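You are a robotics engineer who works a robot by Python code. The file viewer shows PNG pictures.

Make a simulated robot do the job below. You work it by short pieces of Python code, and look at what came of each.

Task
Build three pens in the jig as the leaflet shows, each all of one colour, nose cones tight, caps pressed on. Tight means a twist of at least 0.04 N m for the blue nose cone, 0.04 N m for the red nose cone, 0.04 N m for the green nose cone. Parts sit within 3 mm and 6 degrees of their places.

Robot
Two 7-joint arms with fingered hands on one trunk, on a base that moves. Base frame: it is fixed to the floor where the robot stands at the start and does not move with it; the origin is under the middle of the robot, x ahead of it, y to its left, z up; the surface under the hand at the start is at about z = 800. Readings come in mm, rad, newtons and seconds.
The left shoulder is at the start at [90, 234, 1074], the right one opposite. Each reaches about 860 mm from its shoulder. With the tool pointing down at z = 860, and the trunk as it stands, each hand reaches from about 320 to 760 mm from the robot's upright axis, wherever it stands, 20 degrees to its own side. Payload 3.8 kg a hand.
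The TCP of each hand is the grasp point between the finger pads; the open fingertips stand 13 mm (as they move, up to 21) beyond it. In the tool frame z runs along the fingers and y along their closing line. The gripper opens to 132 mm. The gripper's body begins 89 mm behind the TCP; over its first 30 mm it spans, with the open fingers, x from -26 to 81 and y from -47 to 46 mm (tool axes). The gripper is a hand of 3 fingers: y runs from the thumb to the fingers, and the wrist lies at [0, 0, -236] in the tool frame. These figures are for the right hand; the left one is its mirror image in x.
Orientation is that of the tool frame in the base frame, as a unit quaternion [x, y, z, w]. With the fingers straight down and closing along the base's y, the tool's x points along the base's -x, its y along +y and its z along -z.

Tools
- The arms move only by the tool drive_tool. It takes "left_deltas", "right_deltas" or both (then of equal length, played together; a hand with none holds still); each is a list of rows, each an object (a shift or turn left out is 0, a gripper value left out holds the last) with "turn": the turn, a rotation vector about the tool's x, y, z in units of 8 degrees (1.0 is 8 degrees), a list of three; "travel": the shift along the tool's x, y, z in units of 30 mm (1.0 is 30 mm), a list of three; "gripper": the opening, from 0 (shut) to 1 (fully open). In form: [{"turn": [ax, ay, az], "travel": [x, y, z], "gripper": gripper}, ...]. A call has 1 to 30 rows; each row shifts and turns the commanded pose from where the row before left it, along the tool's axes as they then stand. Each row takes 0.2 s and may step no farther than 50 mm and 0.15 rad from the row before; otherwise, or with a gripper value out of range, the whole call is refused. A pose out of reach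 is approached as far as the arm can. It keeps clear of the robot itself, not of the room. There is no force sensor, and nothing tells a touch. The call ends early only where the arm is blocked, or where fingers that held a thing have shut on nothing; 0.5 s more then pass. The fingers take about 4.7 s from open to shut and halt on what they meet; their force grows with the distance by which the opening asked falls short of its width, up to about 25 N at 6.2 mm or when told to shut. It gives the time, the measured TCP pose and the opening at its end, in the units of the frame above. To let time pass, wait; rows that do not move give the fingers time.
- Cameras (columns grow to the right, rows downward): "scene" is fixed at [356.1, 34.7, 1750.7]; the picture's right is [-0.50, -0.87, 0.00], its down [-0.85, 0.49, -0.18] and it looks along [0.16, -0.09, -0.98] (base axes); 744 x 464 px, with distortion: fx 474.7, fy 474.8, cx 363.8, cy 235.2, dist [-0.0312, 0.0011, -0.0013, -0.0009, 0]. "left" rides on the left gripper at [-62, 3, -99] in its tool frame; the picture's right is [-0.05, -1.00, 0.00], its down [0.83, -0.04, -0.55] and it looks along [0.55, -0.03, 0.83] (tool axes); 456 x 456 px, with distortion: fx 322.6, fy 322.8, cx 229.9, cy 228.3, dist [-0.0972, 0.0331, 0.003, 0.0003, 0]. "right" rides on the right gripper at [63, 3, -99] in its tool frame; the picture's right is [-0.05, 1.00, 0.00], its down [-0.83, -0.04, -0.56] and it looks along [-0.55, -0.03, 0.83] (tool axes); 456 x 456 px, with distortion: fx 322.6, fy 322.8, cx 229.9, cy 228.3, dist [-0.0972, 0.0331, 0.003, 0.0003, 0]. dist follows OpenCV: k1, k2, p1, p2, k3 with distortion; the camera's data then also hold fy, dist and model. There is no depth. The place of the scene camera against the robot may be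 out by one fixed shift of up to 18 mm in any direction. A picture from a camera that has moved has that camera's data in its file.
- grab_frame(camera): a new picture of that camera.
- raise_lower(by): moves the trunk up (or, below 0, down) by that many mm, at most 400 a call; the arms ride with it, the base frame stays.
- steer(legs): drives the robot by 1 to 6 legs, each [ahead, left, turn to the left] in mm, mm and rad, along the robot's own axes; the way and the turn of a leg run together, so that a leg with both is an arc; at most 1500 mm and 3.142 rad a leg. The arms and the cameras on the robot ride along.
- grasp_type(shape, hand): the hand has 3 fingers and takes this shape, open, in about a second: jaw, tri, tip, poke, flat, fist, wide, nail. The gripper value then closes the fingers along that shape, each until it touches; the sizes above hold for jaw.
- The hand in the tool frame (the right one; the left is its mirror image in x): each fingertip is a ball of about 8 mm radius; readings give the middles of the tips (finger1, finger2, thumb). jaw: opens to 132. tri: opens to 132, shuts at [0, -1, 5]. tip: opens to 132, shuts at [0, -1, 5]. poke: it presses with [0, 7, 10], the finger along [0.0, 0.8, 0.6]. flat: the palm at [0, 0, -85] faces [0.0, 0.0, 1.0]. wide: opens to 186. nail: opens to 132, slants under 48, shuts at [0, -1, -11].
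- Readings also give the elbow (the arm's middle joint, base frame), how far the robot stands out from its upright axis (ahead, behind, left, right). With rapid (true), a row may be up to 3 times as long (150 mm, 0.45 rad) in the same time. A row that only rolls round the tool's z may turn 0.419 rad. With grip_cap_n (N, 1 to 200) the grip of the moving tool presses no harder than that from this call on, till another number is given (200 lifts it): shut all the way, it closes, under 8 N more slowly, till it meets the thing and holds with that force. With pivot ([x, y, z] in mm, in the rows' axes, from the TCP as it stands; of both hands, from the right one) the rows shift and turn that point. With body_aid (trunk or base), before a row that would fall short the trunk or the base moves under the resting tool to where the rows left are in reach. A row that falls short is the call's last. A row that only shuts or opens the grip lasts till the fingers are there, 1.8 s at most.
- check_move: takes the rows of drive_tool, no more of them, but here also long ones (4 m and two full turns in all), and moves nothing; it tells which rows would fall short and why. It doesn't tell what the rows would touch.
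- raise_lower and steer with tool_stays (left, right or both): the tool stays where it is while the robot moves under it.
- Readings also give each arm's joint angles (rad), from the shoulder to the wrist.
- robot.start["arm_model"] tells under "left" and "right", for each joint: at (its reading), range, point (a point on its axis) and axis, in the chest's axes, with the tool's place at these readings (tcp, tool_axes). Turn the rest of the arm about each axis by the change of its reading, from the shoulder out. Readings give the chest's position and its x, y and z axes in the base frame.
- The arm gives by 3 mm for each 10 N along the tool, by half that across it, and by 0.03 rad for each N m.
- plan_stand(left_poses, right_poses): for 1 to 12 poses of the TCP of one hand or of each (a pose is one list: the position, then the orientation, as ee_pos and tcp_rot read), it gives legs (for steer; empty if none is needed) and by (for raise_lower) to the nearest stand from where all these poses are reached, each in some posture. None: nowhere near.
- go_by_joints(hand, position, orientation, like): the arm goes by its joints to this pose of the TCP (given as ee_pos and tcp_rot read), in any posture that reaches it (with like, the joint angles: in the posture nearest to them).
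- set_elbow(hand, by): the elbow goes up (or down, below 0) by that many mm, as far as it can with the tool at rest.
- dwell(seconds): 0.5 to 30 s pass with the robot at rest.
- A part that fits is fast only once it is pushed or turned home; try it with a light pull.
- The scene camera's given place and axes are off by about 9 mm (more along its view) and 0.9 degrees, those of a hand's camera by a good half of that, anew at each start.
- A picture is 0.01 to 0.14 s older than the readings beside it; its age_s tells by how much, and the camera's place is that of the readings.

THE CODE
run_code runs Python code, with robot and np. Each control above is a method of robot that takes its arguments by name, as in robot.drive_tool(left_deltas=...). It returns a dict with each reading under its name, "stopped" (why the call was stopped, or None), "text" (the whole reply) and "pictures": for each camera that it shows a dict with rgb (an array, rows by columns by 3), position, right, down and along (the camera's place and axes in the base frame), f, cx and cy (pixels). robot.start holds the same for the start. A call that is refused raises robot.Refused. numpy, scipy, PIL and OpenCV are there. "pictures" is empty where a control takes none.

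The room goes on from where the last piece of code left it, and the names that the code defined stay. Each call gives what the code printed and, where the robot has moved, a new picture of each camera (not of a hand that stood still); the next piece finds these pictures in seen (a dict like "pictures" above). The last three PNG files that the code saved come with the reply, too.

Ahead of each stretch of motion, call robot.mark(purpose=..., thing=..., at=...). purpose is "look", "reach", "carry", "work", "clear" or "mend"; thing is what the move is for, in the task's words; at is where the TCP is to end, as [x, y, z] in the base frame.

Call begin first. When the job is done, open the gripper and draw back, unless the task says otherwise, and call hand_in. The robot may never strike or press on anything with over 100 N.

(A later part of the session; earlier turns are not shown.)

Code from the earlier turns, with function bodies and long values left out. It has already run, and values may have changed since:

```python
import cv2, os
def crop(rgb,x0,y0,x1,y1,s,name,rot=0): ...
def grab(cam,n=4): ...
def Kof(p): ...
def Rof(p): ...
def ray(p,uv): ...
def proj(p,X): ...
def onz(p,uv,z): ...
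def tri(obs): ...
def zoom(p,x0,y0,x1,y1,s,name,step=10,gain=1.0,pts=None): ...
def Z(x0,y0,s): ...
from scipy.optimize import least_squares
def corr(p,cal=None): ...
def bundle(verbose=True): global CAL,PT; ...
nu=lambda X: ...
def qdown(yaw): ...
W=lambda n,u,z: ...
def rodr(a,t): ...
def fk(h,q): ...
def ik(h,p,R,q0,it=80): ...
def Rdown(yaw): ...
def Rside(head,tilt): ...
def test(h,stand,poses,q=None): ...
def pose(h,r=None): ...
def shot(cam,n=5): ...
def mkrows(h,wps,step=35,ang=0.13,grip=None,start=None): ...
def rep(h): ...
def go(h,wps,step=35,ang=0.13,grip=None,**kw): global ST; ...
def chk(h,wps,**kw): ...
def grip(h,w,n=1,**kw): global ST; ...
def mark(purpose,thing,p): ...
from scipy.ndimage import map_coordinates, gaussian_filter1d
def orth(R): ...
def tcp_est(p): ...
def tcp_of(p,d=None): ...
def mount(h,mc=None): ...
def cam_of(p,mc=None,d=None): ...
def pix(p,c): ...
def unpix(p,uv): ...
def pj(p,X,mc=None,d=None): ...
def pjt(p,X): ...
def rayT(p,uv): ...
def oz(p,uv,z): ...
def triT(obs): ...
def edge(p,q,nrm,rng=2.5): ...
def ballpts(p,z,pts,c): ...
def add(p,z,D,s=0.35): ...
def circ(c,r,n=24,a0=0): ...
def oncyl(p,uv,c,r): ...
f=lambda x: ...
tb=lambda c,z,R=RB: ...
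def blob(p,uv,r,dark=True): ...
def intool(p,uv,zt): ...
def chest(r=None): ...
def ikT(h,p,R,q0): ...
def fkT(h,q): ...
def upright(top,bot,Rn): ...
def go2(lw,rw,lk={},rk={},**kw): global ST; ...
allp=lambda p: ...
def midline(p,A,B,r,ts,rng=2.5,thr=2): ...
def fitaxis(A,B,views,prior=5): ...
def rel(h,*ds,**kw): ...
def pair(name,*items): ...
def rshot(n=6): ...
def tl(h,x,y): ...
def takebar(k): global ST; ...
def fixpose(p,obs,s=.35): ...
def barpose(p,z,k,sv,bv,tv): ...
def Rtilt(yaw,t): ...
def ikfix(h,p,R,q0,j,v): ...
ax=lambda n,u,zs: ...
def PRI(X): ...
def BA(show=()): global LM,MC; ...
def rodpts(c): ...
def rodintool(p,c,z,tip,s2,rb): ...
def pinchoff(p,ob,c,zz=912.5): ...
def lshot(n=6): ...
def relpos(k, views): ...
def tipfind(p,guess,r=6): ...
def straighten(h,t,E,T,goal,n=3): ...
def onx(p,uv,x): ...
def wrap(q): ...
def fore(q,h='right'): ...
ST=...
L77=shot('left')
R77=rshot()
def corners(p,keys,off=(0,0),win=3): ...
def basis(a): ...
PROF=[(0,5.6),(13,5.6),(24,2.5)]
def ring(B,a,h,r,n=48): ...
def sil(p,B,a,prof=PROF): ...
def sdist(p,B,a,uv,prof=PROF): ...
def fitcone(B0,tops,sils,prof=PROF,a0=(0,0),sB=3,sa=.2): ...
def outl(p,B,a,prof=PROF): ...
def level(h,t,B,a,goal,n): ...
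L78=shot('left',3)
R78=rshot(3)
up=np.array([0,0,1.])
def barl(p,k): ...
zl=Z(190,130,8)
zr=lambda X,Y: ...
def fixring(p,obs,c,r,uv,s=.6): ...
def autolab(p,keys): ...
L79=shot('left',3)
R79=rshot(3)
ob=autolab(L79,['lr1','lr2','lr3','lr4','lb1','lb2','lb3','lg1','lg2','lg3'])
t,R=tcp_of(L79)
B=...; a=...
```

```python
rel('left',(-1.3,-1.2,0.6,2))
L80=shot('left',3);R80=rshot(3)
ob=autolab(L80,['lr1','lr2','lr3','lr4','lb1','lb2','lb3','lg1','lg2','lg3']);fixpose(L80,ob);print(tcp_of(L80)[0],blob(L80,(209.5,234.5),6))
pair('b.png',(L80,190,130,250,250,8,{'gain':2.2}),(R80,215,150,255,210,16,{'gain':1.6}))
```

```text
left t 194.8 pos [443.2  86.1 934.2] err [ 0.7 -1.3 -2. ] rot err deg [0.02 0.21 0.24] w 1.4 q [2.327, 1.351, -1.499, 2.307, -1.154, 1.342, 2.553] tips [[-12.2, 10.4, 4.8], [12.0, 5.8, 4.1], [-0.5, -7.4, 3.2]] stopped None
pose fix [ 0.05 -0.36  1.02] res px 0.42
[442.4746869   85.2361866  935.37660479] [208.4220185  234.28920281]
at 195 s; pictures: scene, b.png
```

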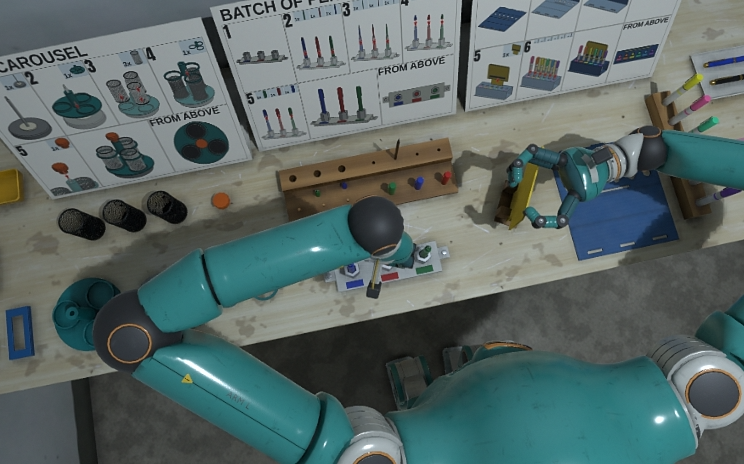

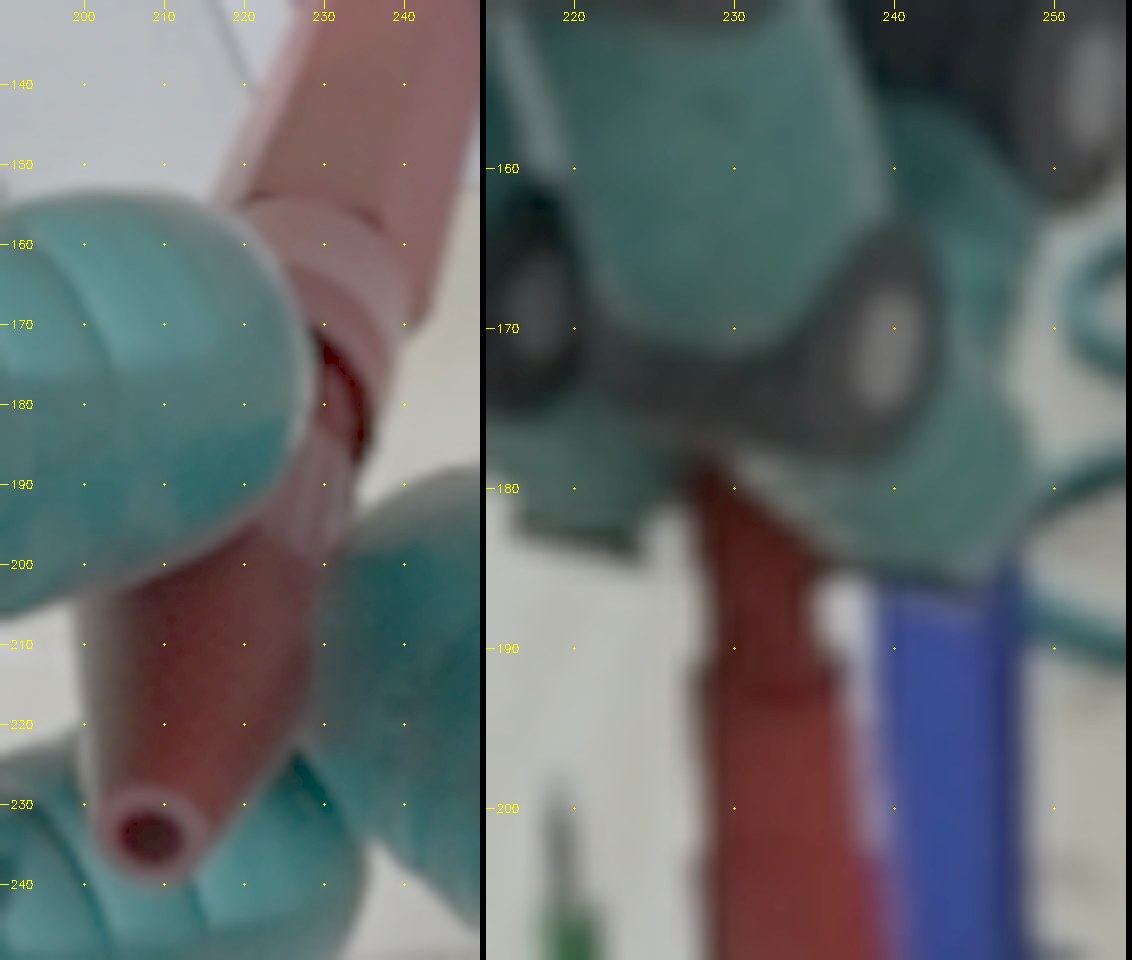

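```python
rel('left',(0.4,0,3.0,1))
L81=shot('left',3);R81=rshot(3)
ob=autolab(L81,['lr1','lr2','lr3','lr4','lb1','lb2','lb3','lg1','lg2','lg3']);fixpose(L81,ob);print(tcp_of(L81)[0],blob(L81,(209.5,234.5),6))
pair('b.png',(L81,190,130,250,250,8,{'gain':2.2}),(R81,215,150,255,210,16,{'gain':1.6}))
```

```text
left t 195.6 pos [443.1  84.9 937.9] err [ 0.2 -2.5 -1.3] rot err deg [0.02 0.21 0.24] w 1.0 q [2.33, 1.349, -1.496, 2.302, -1.147, 1.346, 2.552] tips [[-12.2, 10.4, 4.8], [12.0, 5.8, 4.1], [-0.5, -7.4, 3.2]] stopped None
pose fix [-0.47 -0.43 -0.19] res px 0.41
[442.39552881  84.70550434 937.39374081] [207.92091469 230.45435754]
at 196 s; pictures: scene, b.png
```

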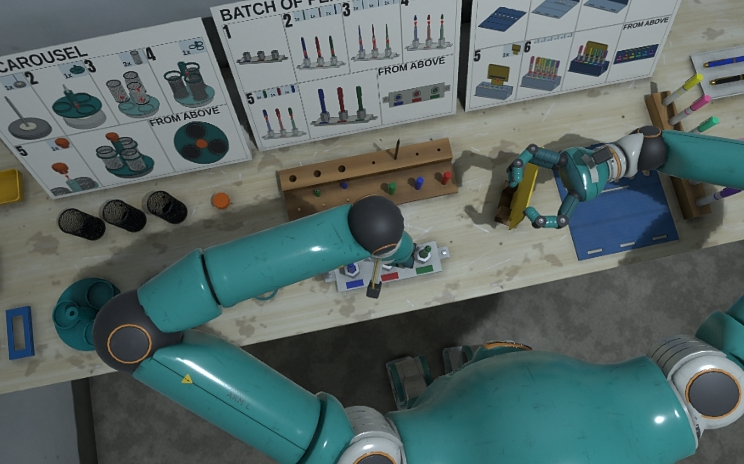

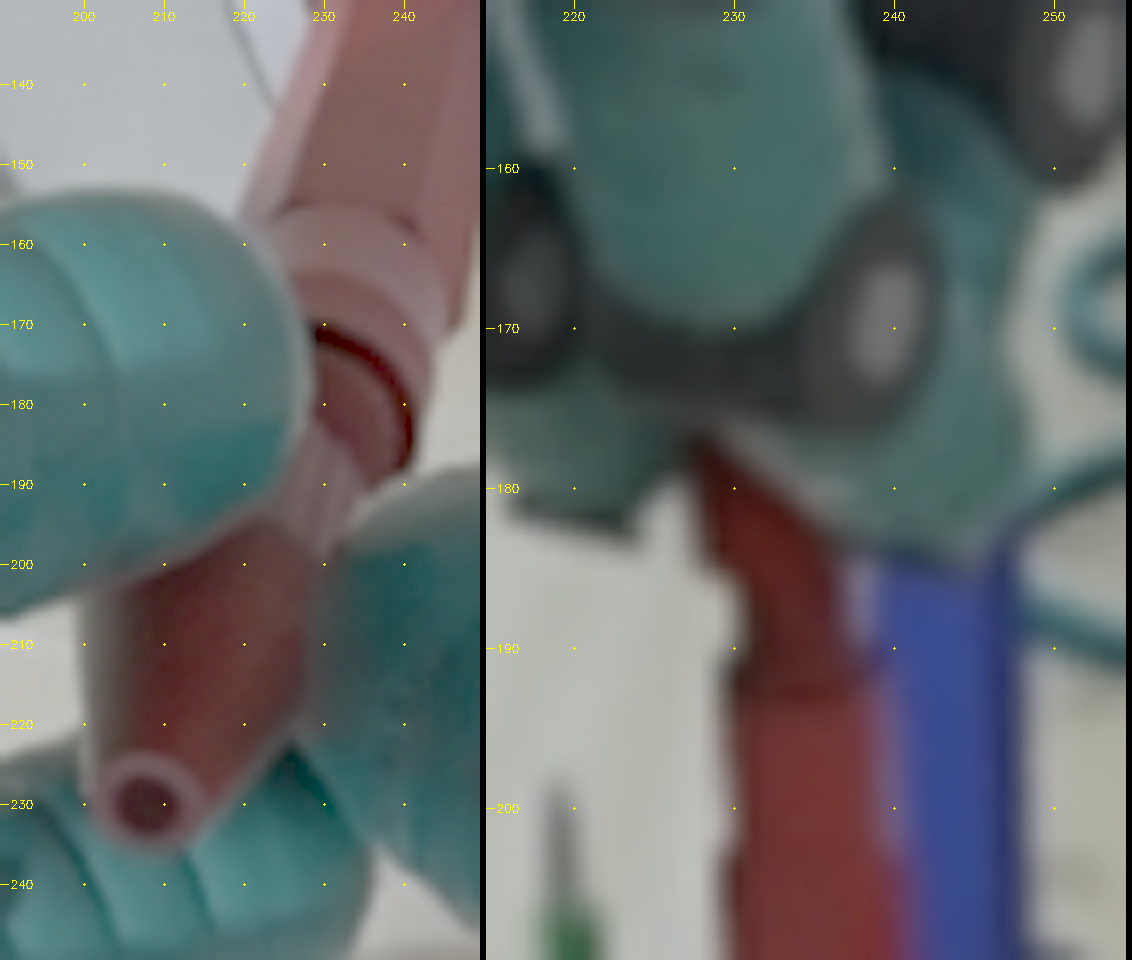

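```python
PROF[:]=[(0,5.25),(11,5.25),(24,2.45)]
def meas(L,Rr,k,sh,top,ls,rs,c0=(-1,3.9,14.5),labs=['lr1','lr2','lr3','lr4','lb1','lb2','lb3','lg1','lg2','lg3']):
    L.pop('d',None);ob=autolab(L,labs)
    fixring(L,ob,LM[k]-[0,0,10],5.25,sh)
    t,R=tcp_of(L);print('tcp',t.round(2))
    B,a=fitcone(t+R@np.array(c0),[(L,blob(L,top,6))],[(L,ls),(Rr,rs)])
    print('tool',(R.T@(B-t)).round(2),(R.T@a).round(3),'offset',(B-LM[k]).round(2));return t,R,B,a
t,R,B,a=meas(L81,R81,'topR',[zl(318,320),zl(365,337),zl(400,372),zl(415,420),zl(408,465)],(208,230.5),[zl(322,420),zl(348,445),zl(364,480),zl(76,610),zl(82,730),zl(262,760)],[zr(686,490),zr(689,530),zr(720,572)])
pair('b.png',(L81,190,130,250,250,8,{'gain':2.2,'pts':np.vstack([outl(L81,B,a),barl(L81,'topR')])}),(R81,215,150,255,210,16,{'gain':1.6,'pts':np.vstack([outl(R81,B,a),barl(R81,'topR')])}))
```

```text
pose fix [-0.98 -1.03 -0.38] res 1.56
tcp [441.89  84.11 937.2 ]
B [437.93  80.11 923.71] lean deg [-0.  -1.2] sd [0.29 0.18 0.49] [0.8 0.4] res 1.52
tool [-2.18  3.78 13.95] [ 0.028  0.129 -0.991] offset [-1.83 -0.7   0.83]
at 196 s; pictures: b.png
```

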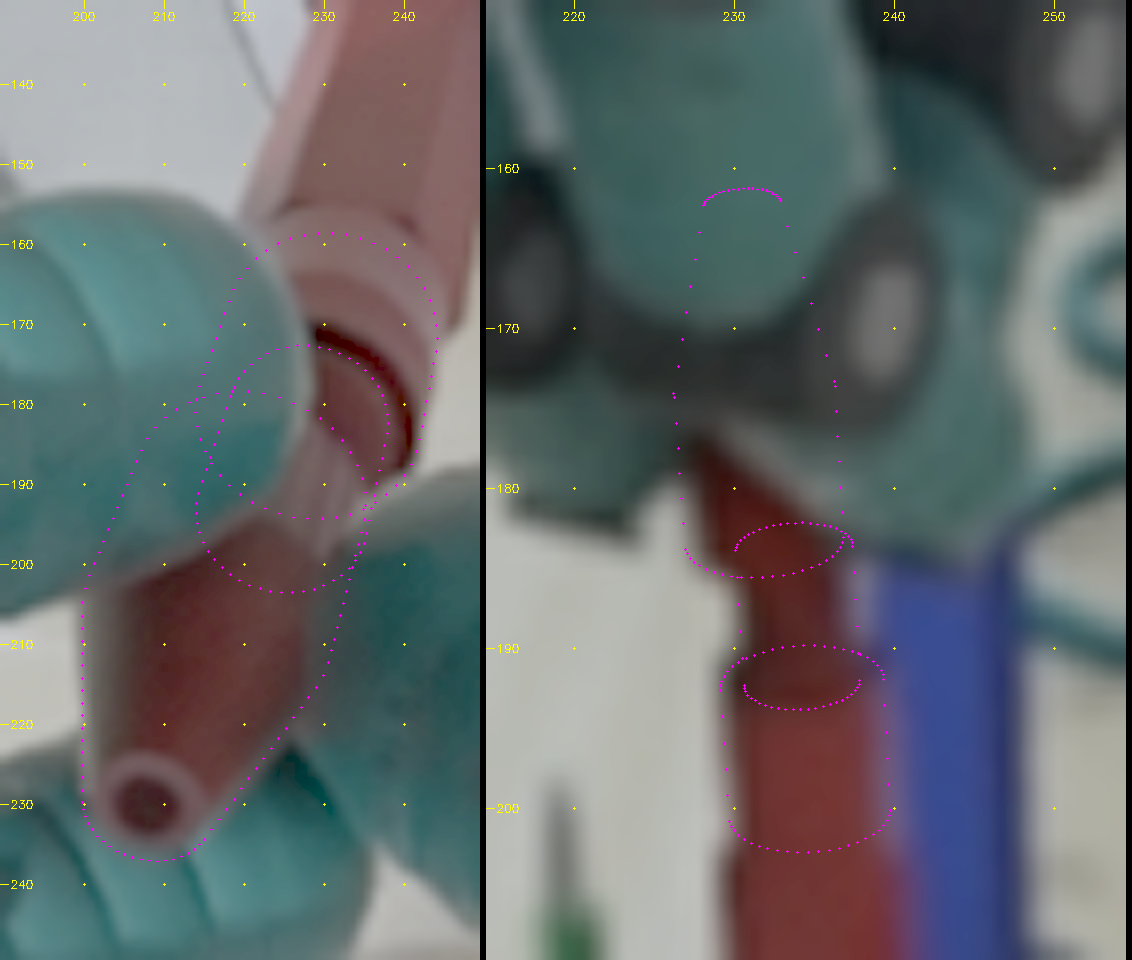

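```python
rel('left',(1.4,0.5,0.3,1))
L82=shot('left',3);R82=rshot(3)
ob=autolab(L82,['lr1','lr2','lr3','lr4','lb1','lb2','lb3','lg1','lg2','lg3']);fixpose(L82,ob);print(tcp_of(L82)[0],blob(L82,(208,230.5),6))
pair('b.png',(L82,190,130,250,250,8,{'gain':2.2}),(R82,215,150,255,210,16,{'gain':1.6}))
```

```text
left t 196.1 pos [444.2  87.9 937.4] err [-0.1  0.  -2.1] rot err deg [0.02 0.21 0.13] w 1.0 q [2.328, 1.351, -1.496, 2.297, -1.147, 1.349, 2.545] tips [[-12.2, 10.4, 4.8], [12.0, 5.8, 4.1], [-0.5, -7.4, 3.2]] stopped None
pose fix [ 0.48 -1.56  0.34] res px 0.39
[444.54733222  85.66844549 937.86052895] [208.14730983 230.432282  ]
at 196 s; pictures: scene, b.png
```

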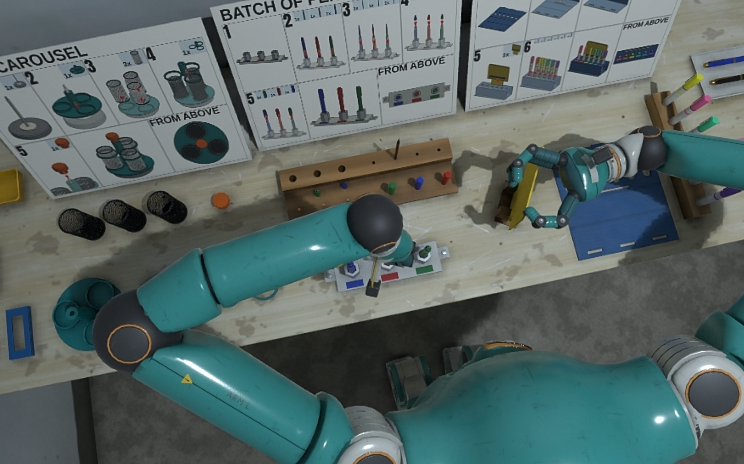

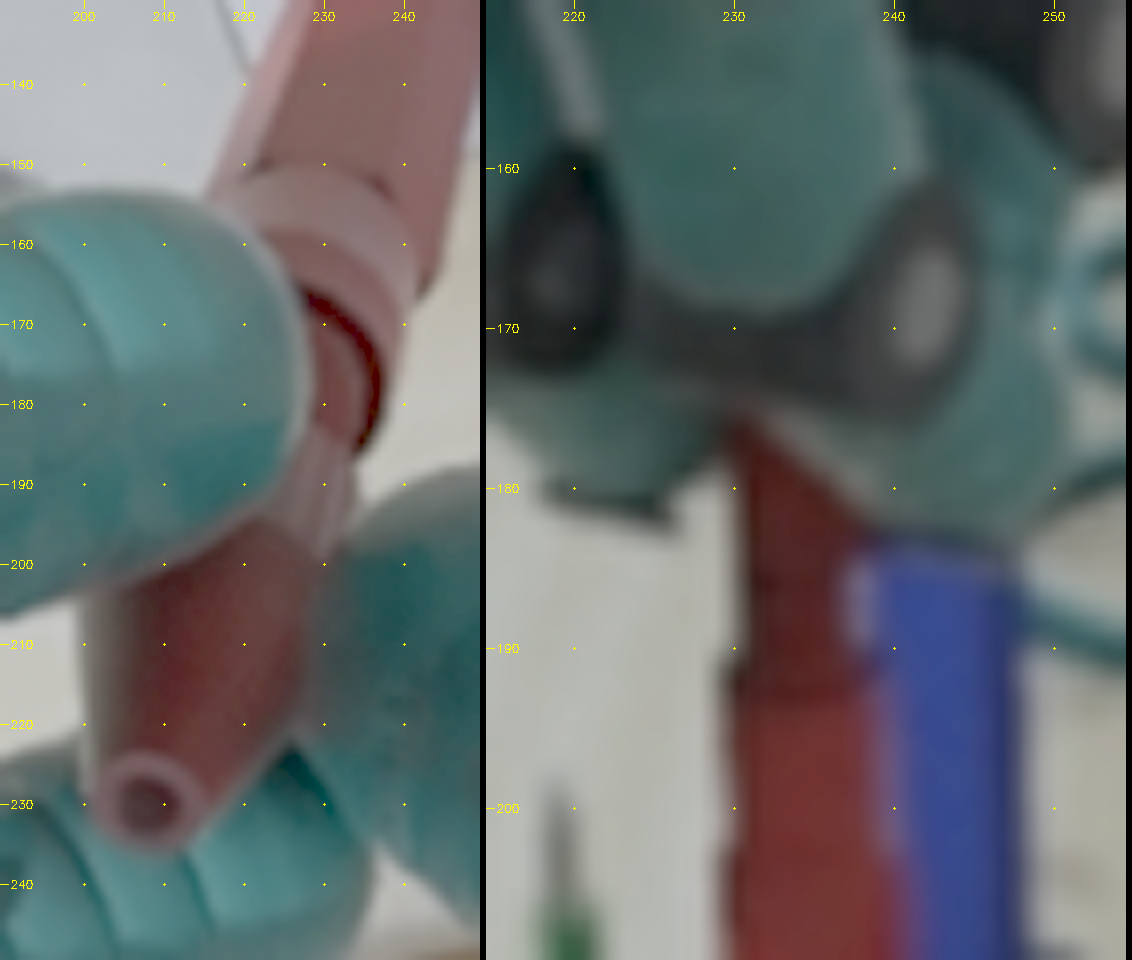

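```python
LABS=['lr1','lr2','lr3','lr4','lb1','lb2','lb3','lg1','lg2','lg3']
def look(top=(208,230.5),lb=(190,130,250,250,8),rb=(215,150,255,210,16),labs=LABS):
    L=shot('left',3);Rr=rshot(3)
    try:
        ob=autolab(L,labs);fixpose(L,ob)
    except Exception as e: print('nofix',e)
    print('tcp',tcp_of(L)[0].round(2),'top',blob(L,top,6).round(2))
    pair('b.png',(L,*lb,{'gain':2.2}),(Rr,*rb,{'gain':1.6}));return L,Rr
rel('left',(-0.45,-0.2,-2.0,2))
L83,R83=look()
```

```text
left t 196.8 pos [444.6  86.3 937.3] err [ 0.7 -1.3 -0.2] rot err deg [0.02 0.21 0.24] w 1.0 q [2.325, 1.351, -1.497, 2.302, -1.152, 1.346, 2.548] tips [[-12.2, 10.4, 4.8], [12.0, 5.8, 4.1], [-0.5, -7.4, 3.2]] stopped None
pose fix [ 0.12 -0.75 -0.21] res px 0.39
tcp [444.32  85.89 936.63] top [208.03 230.46]
at 197 s; pictures: scene, b.png
```

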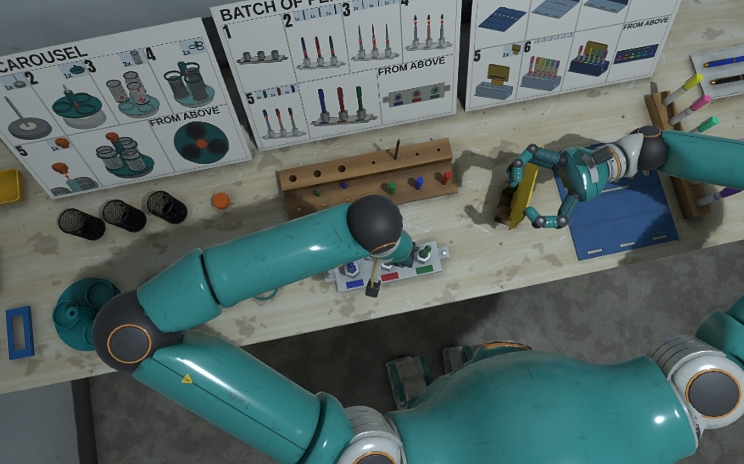

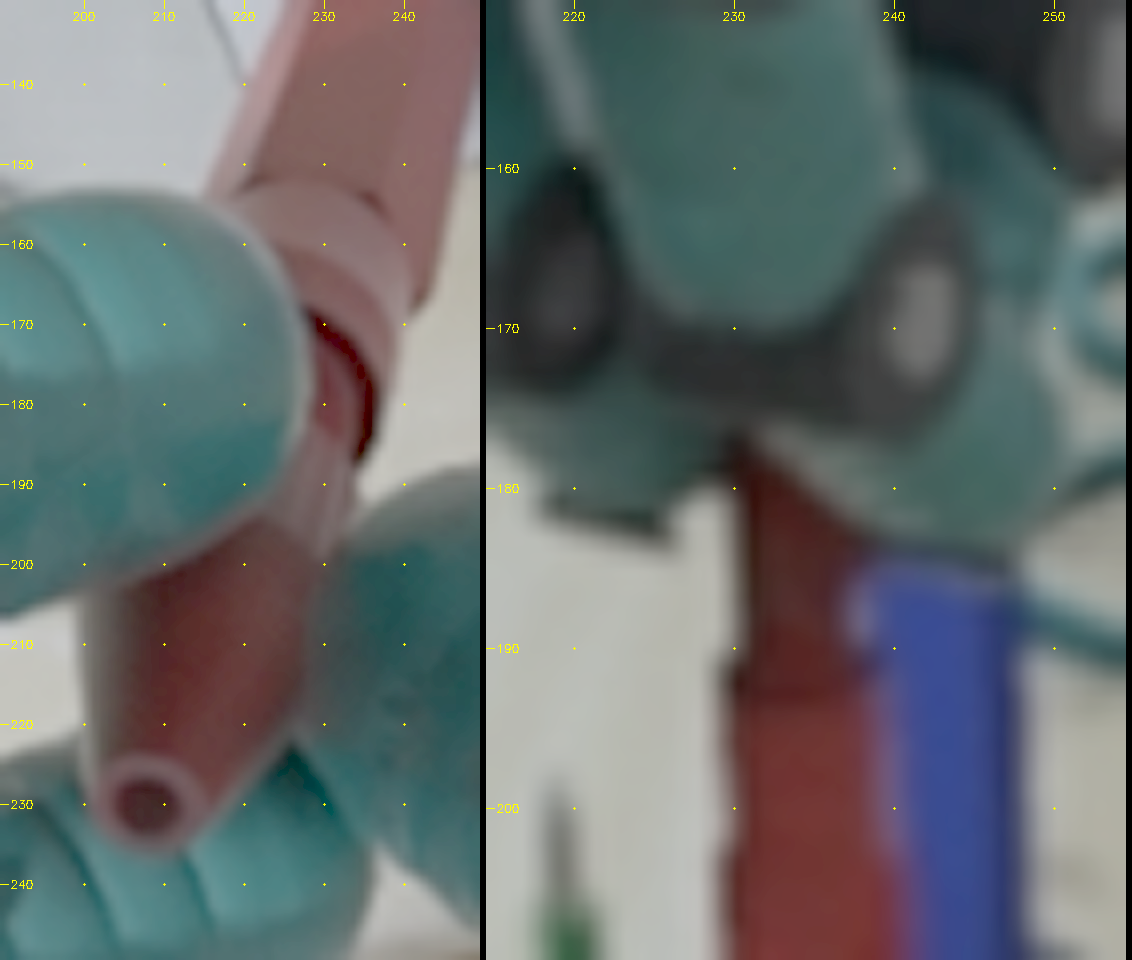

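```python
rel('left',(-0.5,-0.4,0,1),(0,0,-2.2,2))
L84,R84=look()
```

```text
left t 197.6 pos [442.5  85.1 936.1] err [-0.9 -2.2  0.8] rot err deg [0.01 0.1  0.25] w 1.1 q [2.323, 1.349, -1.496, 2.306, -1.155, 1.342, 2.553] tips [[-12.2, 10.4, 4.8], [12.0, 5.8, 4.1], [-0.5, -7.4, 3.2]] stopped None
pose fix [ 0.12 -0.55 -0.05] res px 0.57
tcp [442.9   84.97 935.88] top [207.39 232.85]
at 198 s; pictures: scene, b.png
```

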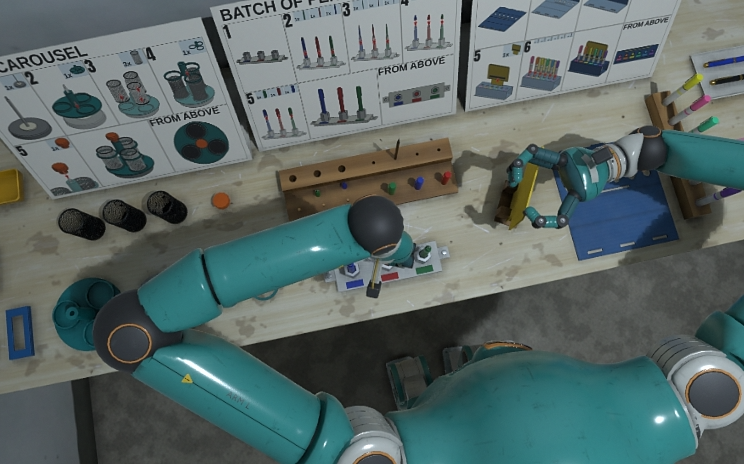

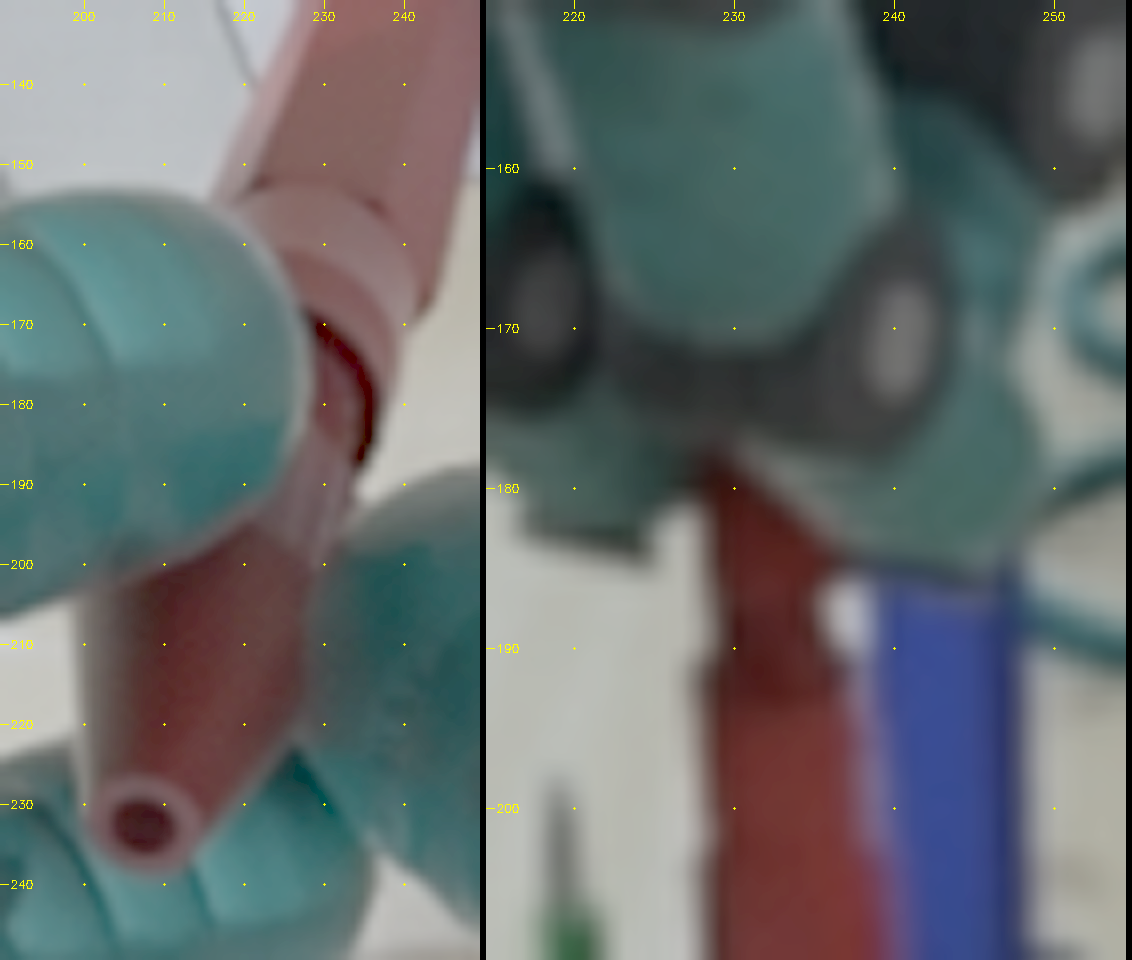

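```python
grip('left',20,1)
L85,R85=look(top=(210,235))
```

```text
left t 198.7 pos [443.1  85.9 933.3] err [-0.2 -1.3 -2. ] rot err deg [0.14 0.32 0.23] w 20.8 q [2.321, 1.349, -1.497, 2.307, -1.157, 1.34, 2.555] tips [[-12.0, 18.7, 5.5], [11.9, 18.7, 5.5], [0.4, -18.7, 4.0]] stopped None
pose fix [ 0.37 -1.   -0.25] res px 0.42
tcp [442.95  85.1  934.01] top [204.43 238.98]
at 199 s; pictures: scene, left, b.png
```

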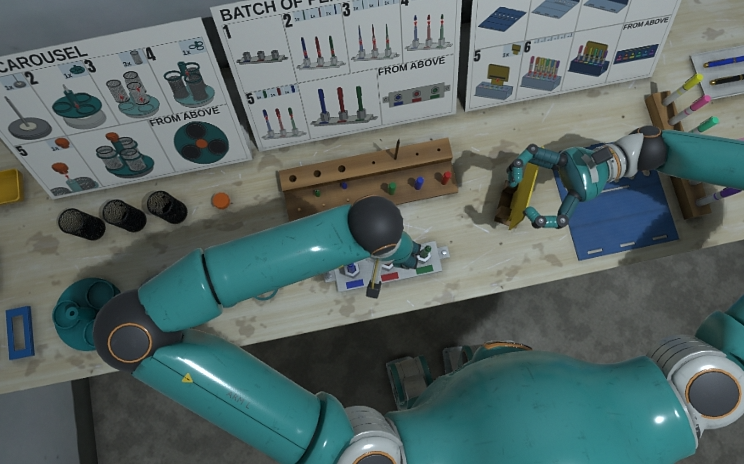

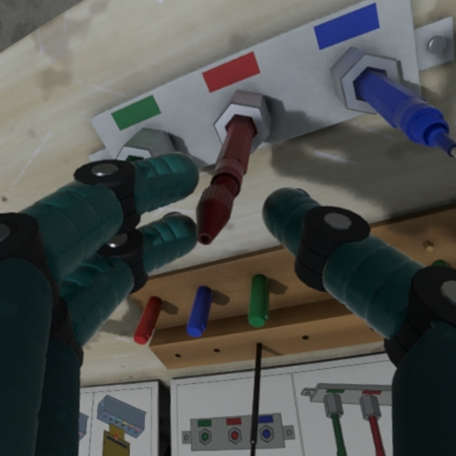

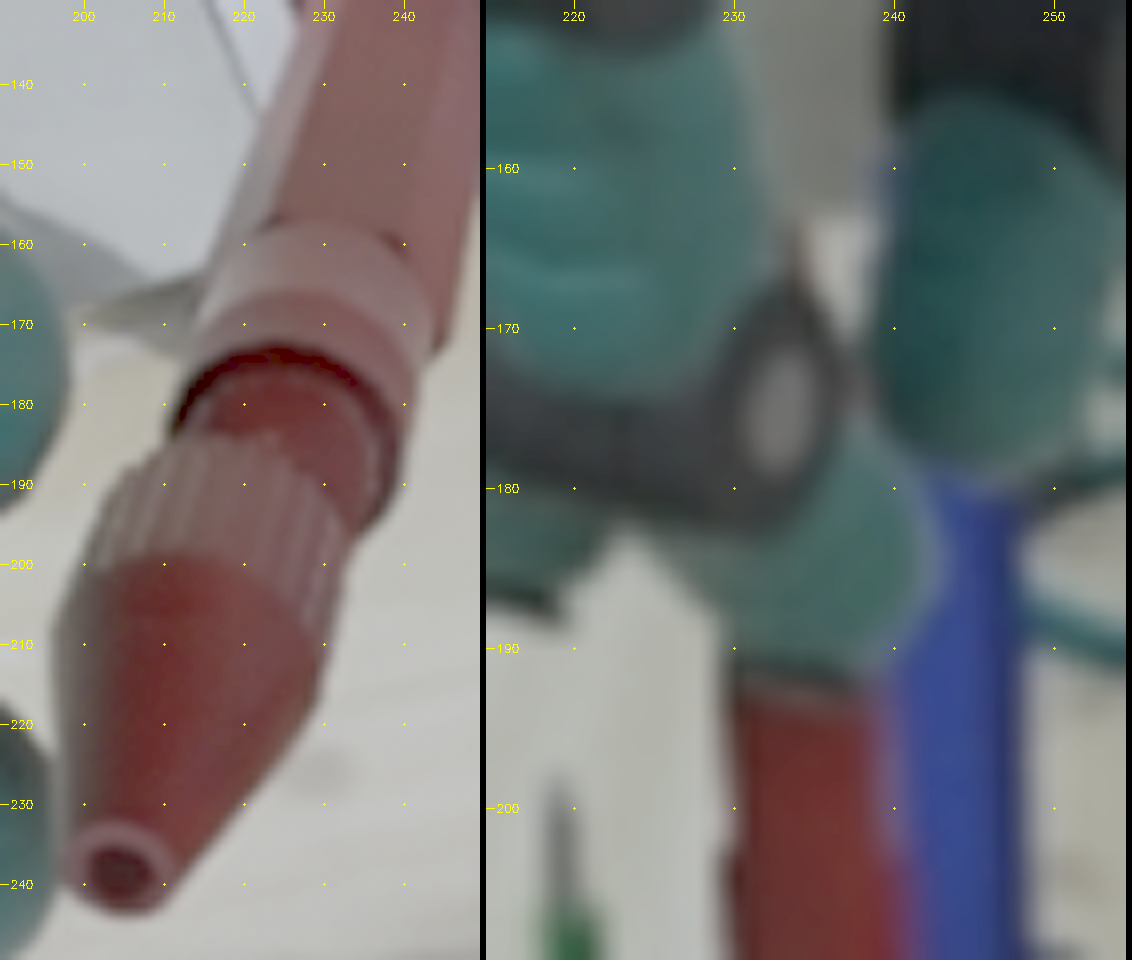

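```python
L85=shot('left',10);R85=rshot(8)
zl=Z(190,130,8)
ob=autolab(L85,LABS)
sh=[zl(168,435),zl(180,392),zl(215,358),zl(280,341),zl(340,355),zl(382,392),zl(402,445),zl(392,500),zl(365,533)]
fixring(L85,ob,LM['topR']-[0,0,10],5.4,sh)
ls=[zl(83,550),zl(105,480),zl(160,440),zl(235,430),zl(300,465),zl(340,525),zl(340,600),zl(322,700),zl(270,780),zl(190,882),zl(55,630),zl(56,750),zl(62,850)]
t,R=tcp_of(L85)
for prof in ([(0,5.25),(11,5.25),(24,2.45)],[(0,5.5),(13,5.5),(24,2.45)],[(0,5.4),(14,5.4),(24,2.3)],[(0,5.4),(12,5.4),(24,2.3)],[(0,5.4),(13,5.4),(23,2.3)]):
    B,a=fitcone(LM['topR']*1,[(L85,(204.4,238.3))],[(L85,ls)],prof,sB=np.array([3,3,.3]))
pair('b.png',(L85,190,150,250,250,10,{'gain':2.0}),(L85,190,150,250,250,10,{'gain':2.0,'pts':np.vstack([outl(L85,B,a,prof),barl(L85,'topR')])}))
pair('a.png',(L77,340,65,420,135,12,{'gain':1.6}))
```

```text
pose fix [ 0.12 -1.8  -1.37] res 3.76
B [438.47  79.75 923.1 ] lean deg [ 0.9 -0.6] sd [0.16 0.14 0.29] [0.4 0.4] res 3.0
B [438.88  79.42 922.68] lean deg [ 0.3 -0.2] sd [0.16 0.14 0.29] [0.4 0.4] res 3.15
B [438.71  79.54 922.71] lean deg [ 0.7 -0.5] sd [0.16 0.14 0.29] [0.4 0.4] res 3.65
B [438.7   79.57 922.93] lean deg [ 0.6 -0.4] sd [0.16 0.14 0.29] [0.4 0.4] res 2.19
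B [438.62  79.61 922.82] lean deg [ 2.5 -1.9] sd [0.16 0.14 0.29] [0.5 0.4] res 2.84
at 199 s; pictures: b.png, a.png
```

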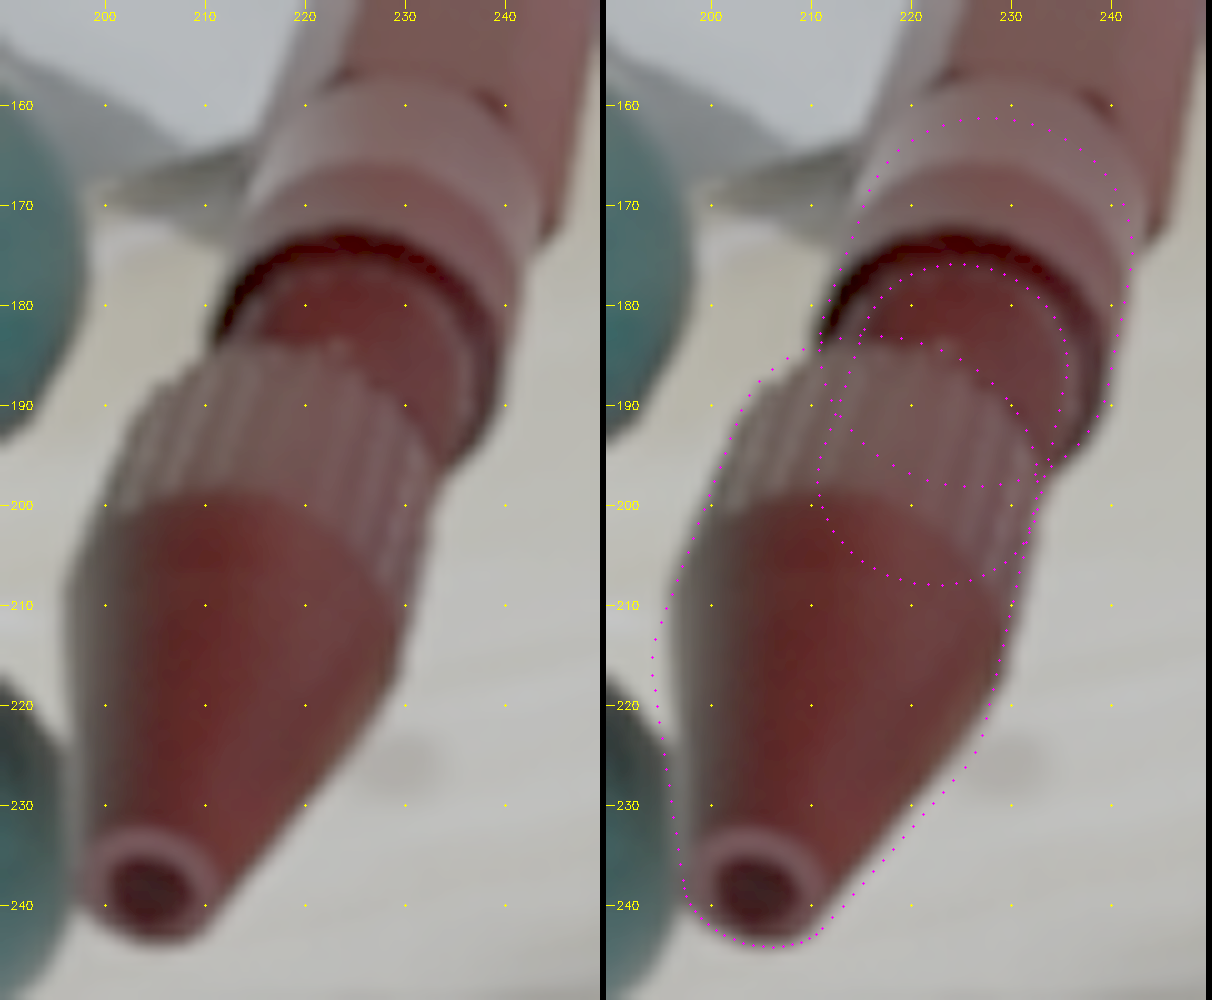

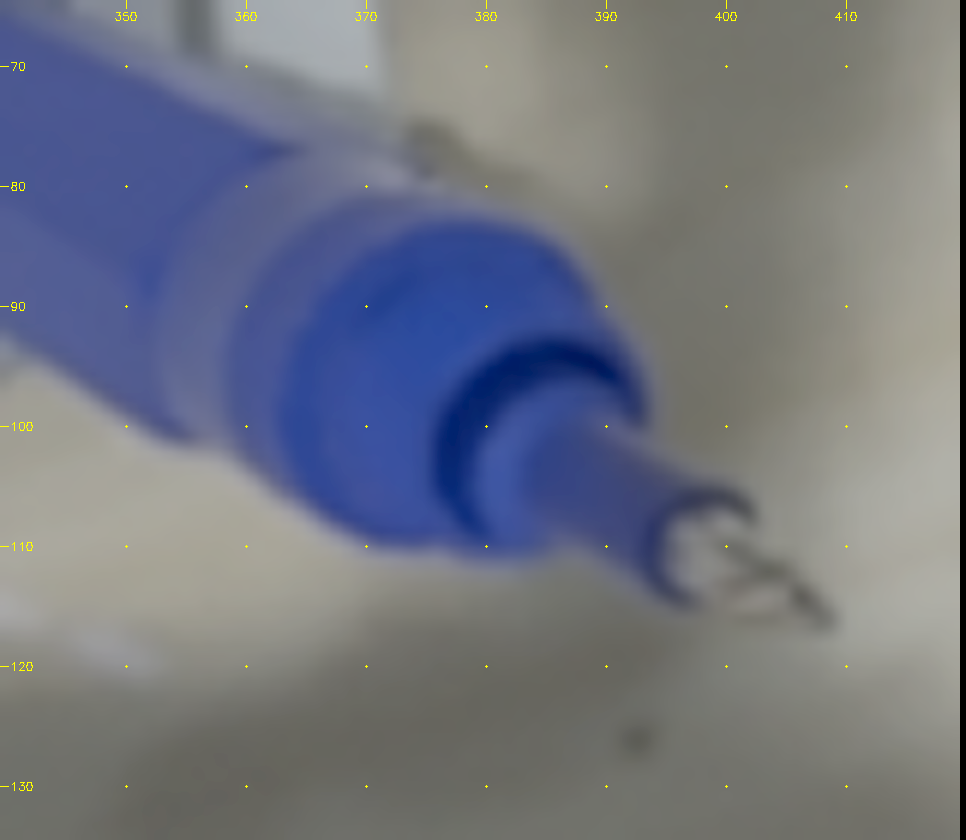

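```python
PROF[:]=[(0,5.4),(11.5,5.4),(24,2.35)]
RS=Rdown(170);ERR=np.array([-0.3,-2.2,-2.0])
g=LM['topR']-RS@np.array([-1,2.3,0]);g[2]=933
mark('mend','red nose cone',g)
go('left',[(g-ERR,RS,{'n':3})])
L86,R86=look(top=(218,238))
```

```text
left t 199.7 pos [442.4  84.1 933. ] err [ 0.9 -1.  -2. ] rot err deg [-0.13  0.22  0.17] w 20.1 q [2.398, 1.26, -1.562, 2.304, -1.183, 1.386, 2.897] tips [[-11.7, 17.9, 4.7], [12.2, 18.3, 5.9], [0.4, -18.7, 4.0]] stopped None
pose fix [ 0.15 -1.45  0.11] res px 0.76
tcp [441.92  82.93 933.7 ] top [216.18 238.9 ]
at 200 s; pictures: scene, left, b.png
```

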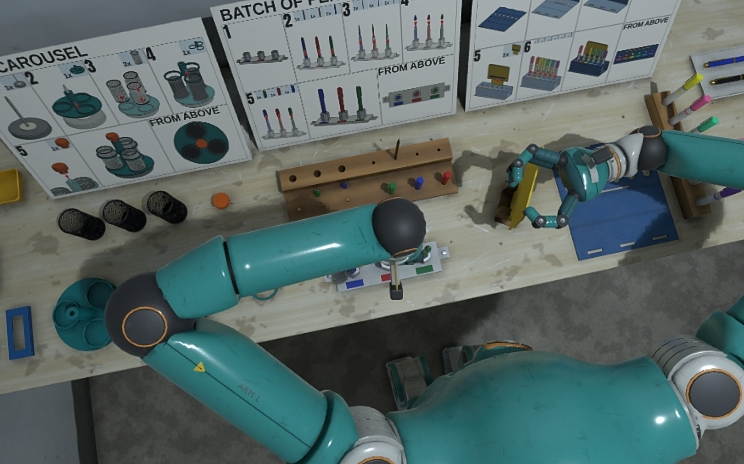

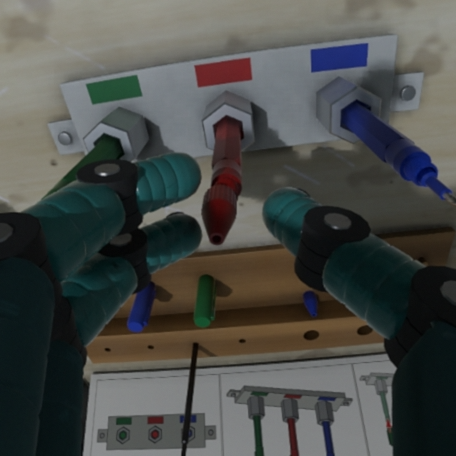

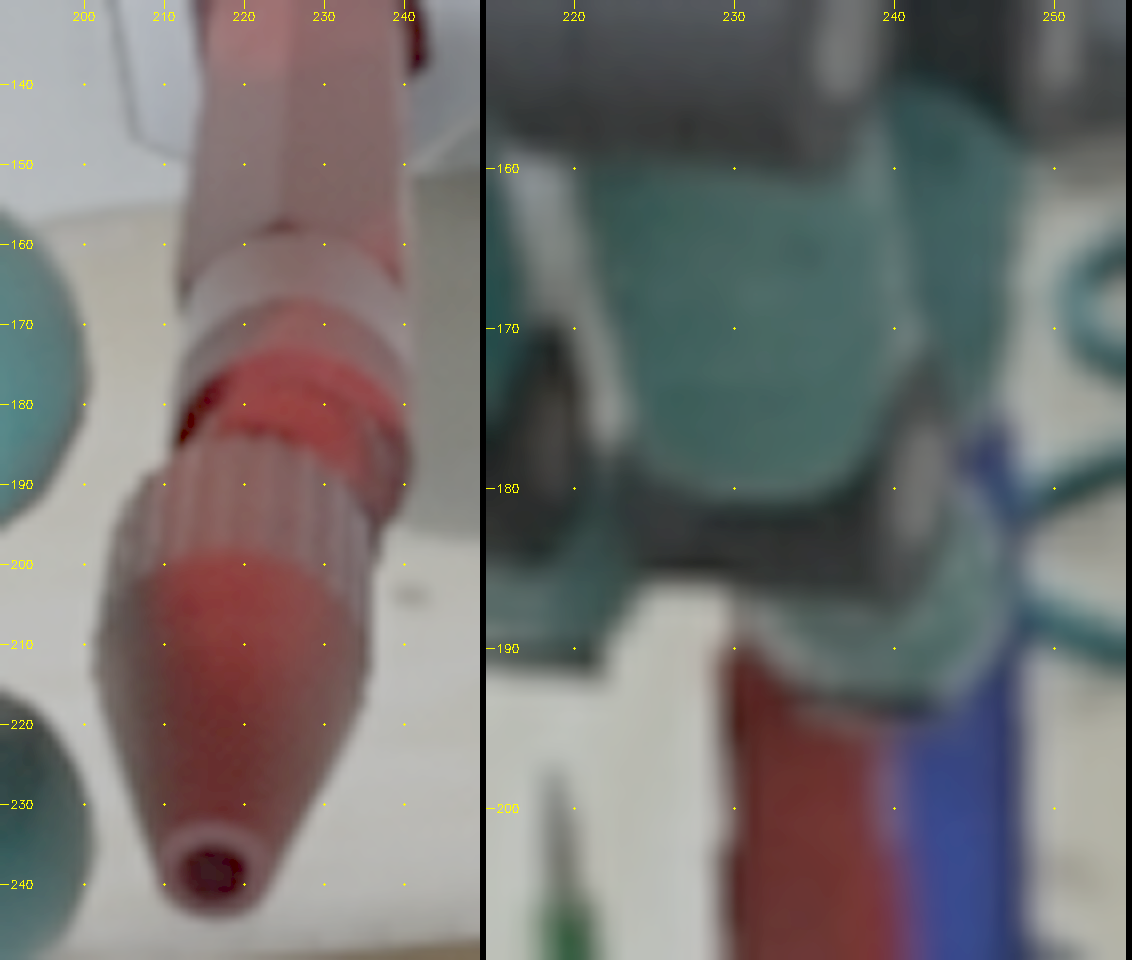

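```python
L86=shot('left',10)
ob6=autolab(L86,LABS)
sh6=[zl(171,445),zl(185,402),zl(225,365),zl(285,349),zl(345,362),zl(392,402),zl(412,460),zl(402,505)]
fixring(L86,ob6,LM['topR']-[0,0,10],5.4,sh6)
ls6=[zl(108,540),zl(130,492),zl(175,453),zl(245,433),zl(310,450),zl(352,490),zl(372,550),zl(372,660),zl(335,765),zl(272,880),zl(92,670),zl(120,770),zl(155,880)]
for prof in ([(0,5.4),(11.5,5.4),(24,2.35)],[(0,5.5),(11,5.5),(24,2.3)],[(0,5.5),(10,5.5),(24,2.3)]):
    B,a=fitcone(LM['topR']*1,[(L85,(204.4,238.3)),(L86,(216.2,238.4))],[(L85,ls),(L86,ls6)],prof,sB=np.array([3,3,3]))
t,R=tcp_of(L86);print(t,R.T@(B-t),R.T@(LM['topR']-t))
pair('b.png',(L86,190,150,250,250,10,{'gain':2.0}),(L86,190,150,250,250,10,{'gain':2.0,'pts':np.vstack([outl(L86,B,a,prof),barl(L86,'topR')])}))
ft=np.array(ST['left_fingertips']);pts=np.vstack([pjt(L86,ring(f,f-mount('left')[0],0,8)) for f in ft])
zoom(L86,140,130,320,280,6,'a.png',gain=1.6,pts=pts)
```

```text
pose fix [ 0.19 -2.   -1.84] res 3.97
B [439.61  78.85 920.89] lean deg [ 1.4 -1.1] sd [0.11 0.08 0.21] [0.3 0.2] res 3.11
B [439.73  78.8  920.91] lean deg [ 1.1 -1. ] sd [0.11 0.07 0.21] [0.3 0.2] res 2.44
B [439.72  78.8  921.01] lean deg [ 1. -1.] sd [0.11 0.07 0.21] [0.3 0.2] res 2.52
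[441.95801111  82.37393744 931.75779093] [-1.55682617  3.91509628 10.74705273] [-1.87339258  1.93209387  8.87566774]
at 200 s; pictures: b.png, a.png
```

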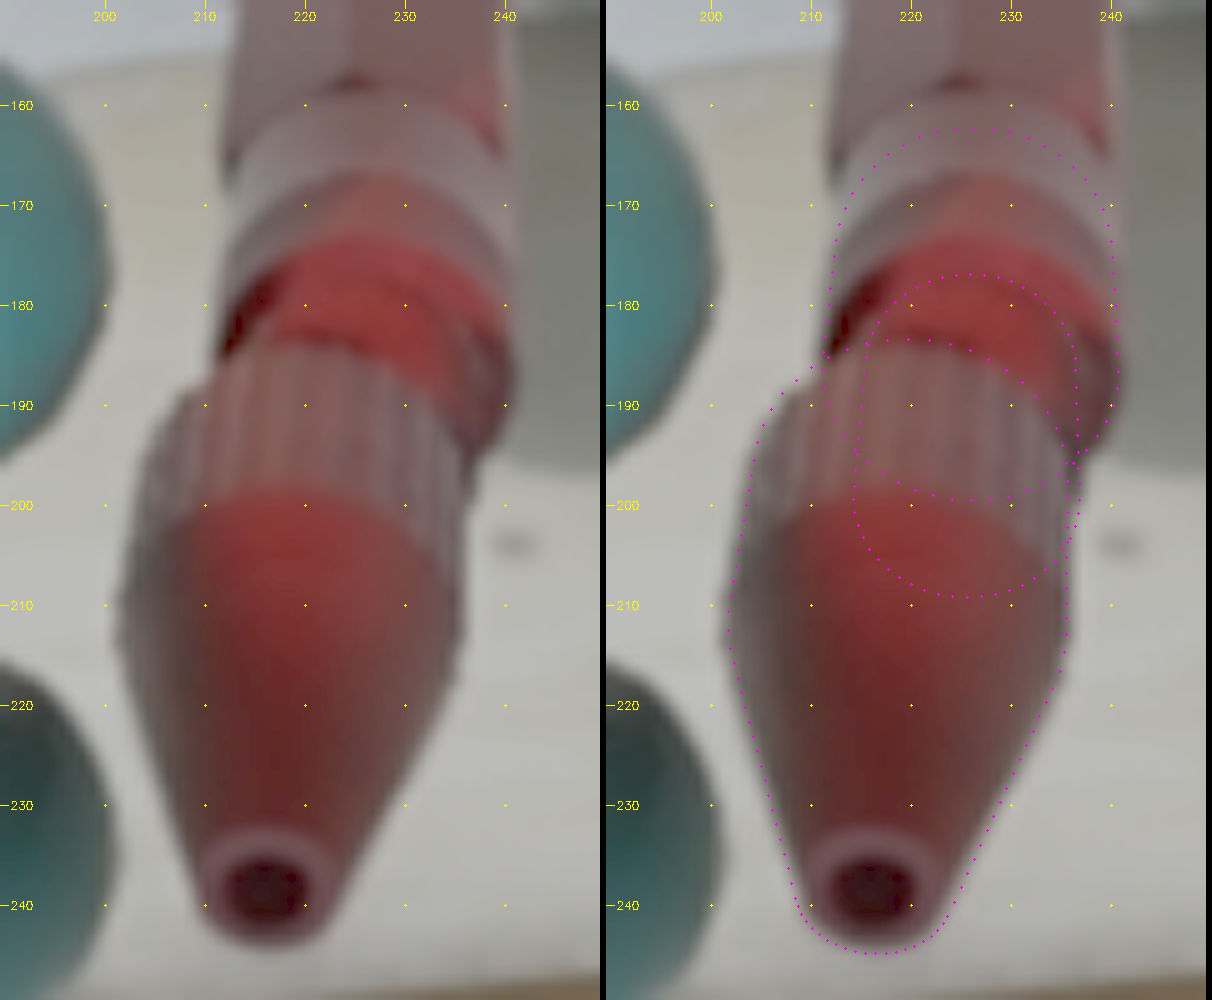

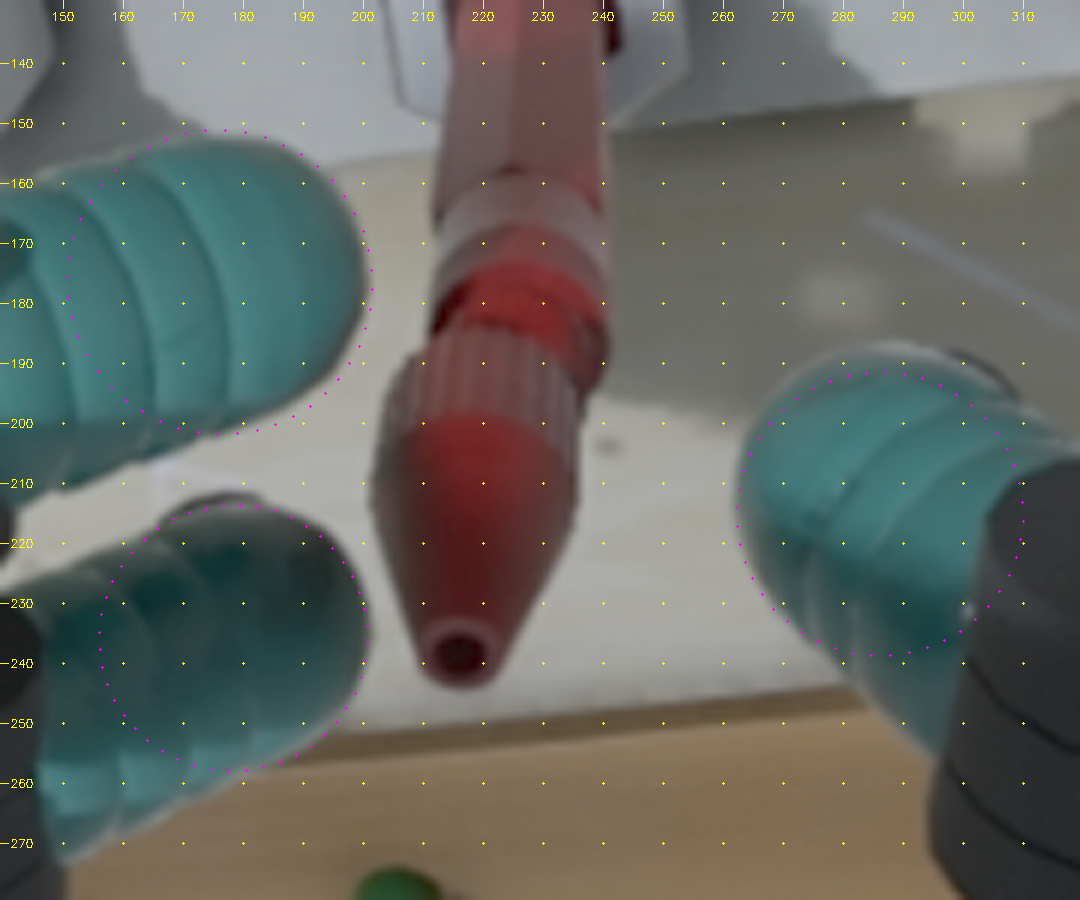

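```python
rel('left',(-0.7,2.9,0,1))
L87,R87=look(top=(207,243))
t,R=tcp_of(L87);print(R.T@(LM['topR']+[0,.55,0]-t))
```

```text
left t 200.2 pos [439.5  86.9 933.2] err [-1.2 -1.1 -1.8] rot err deg [-0.14  0.33  0.06] w 20.1 q [2.396, 1.271, -1.562, 2.311, -1.183, 1.388, 2.89] tips [[-11.7, 17.9, 4.7], [12.2, 18.3, 5.9], [0.4, -18.7, 4.0]] stopped None
pose fix [ 1.43 -1.32  0.47] res px 0.38
tcp [440.97  85.55 933.69] top [208.38 241.3 ]
[-0.43727066  4.27805352 10.82871581]
at 200 s; pictures: scene, left, b.png
```

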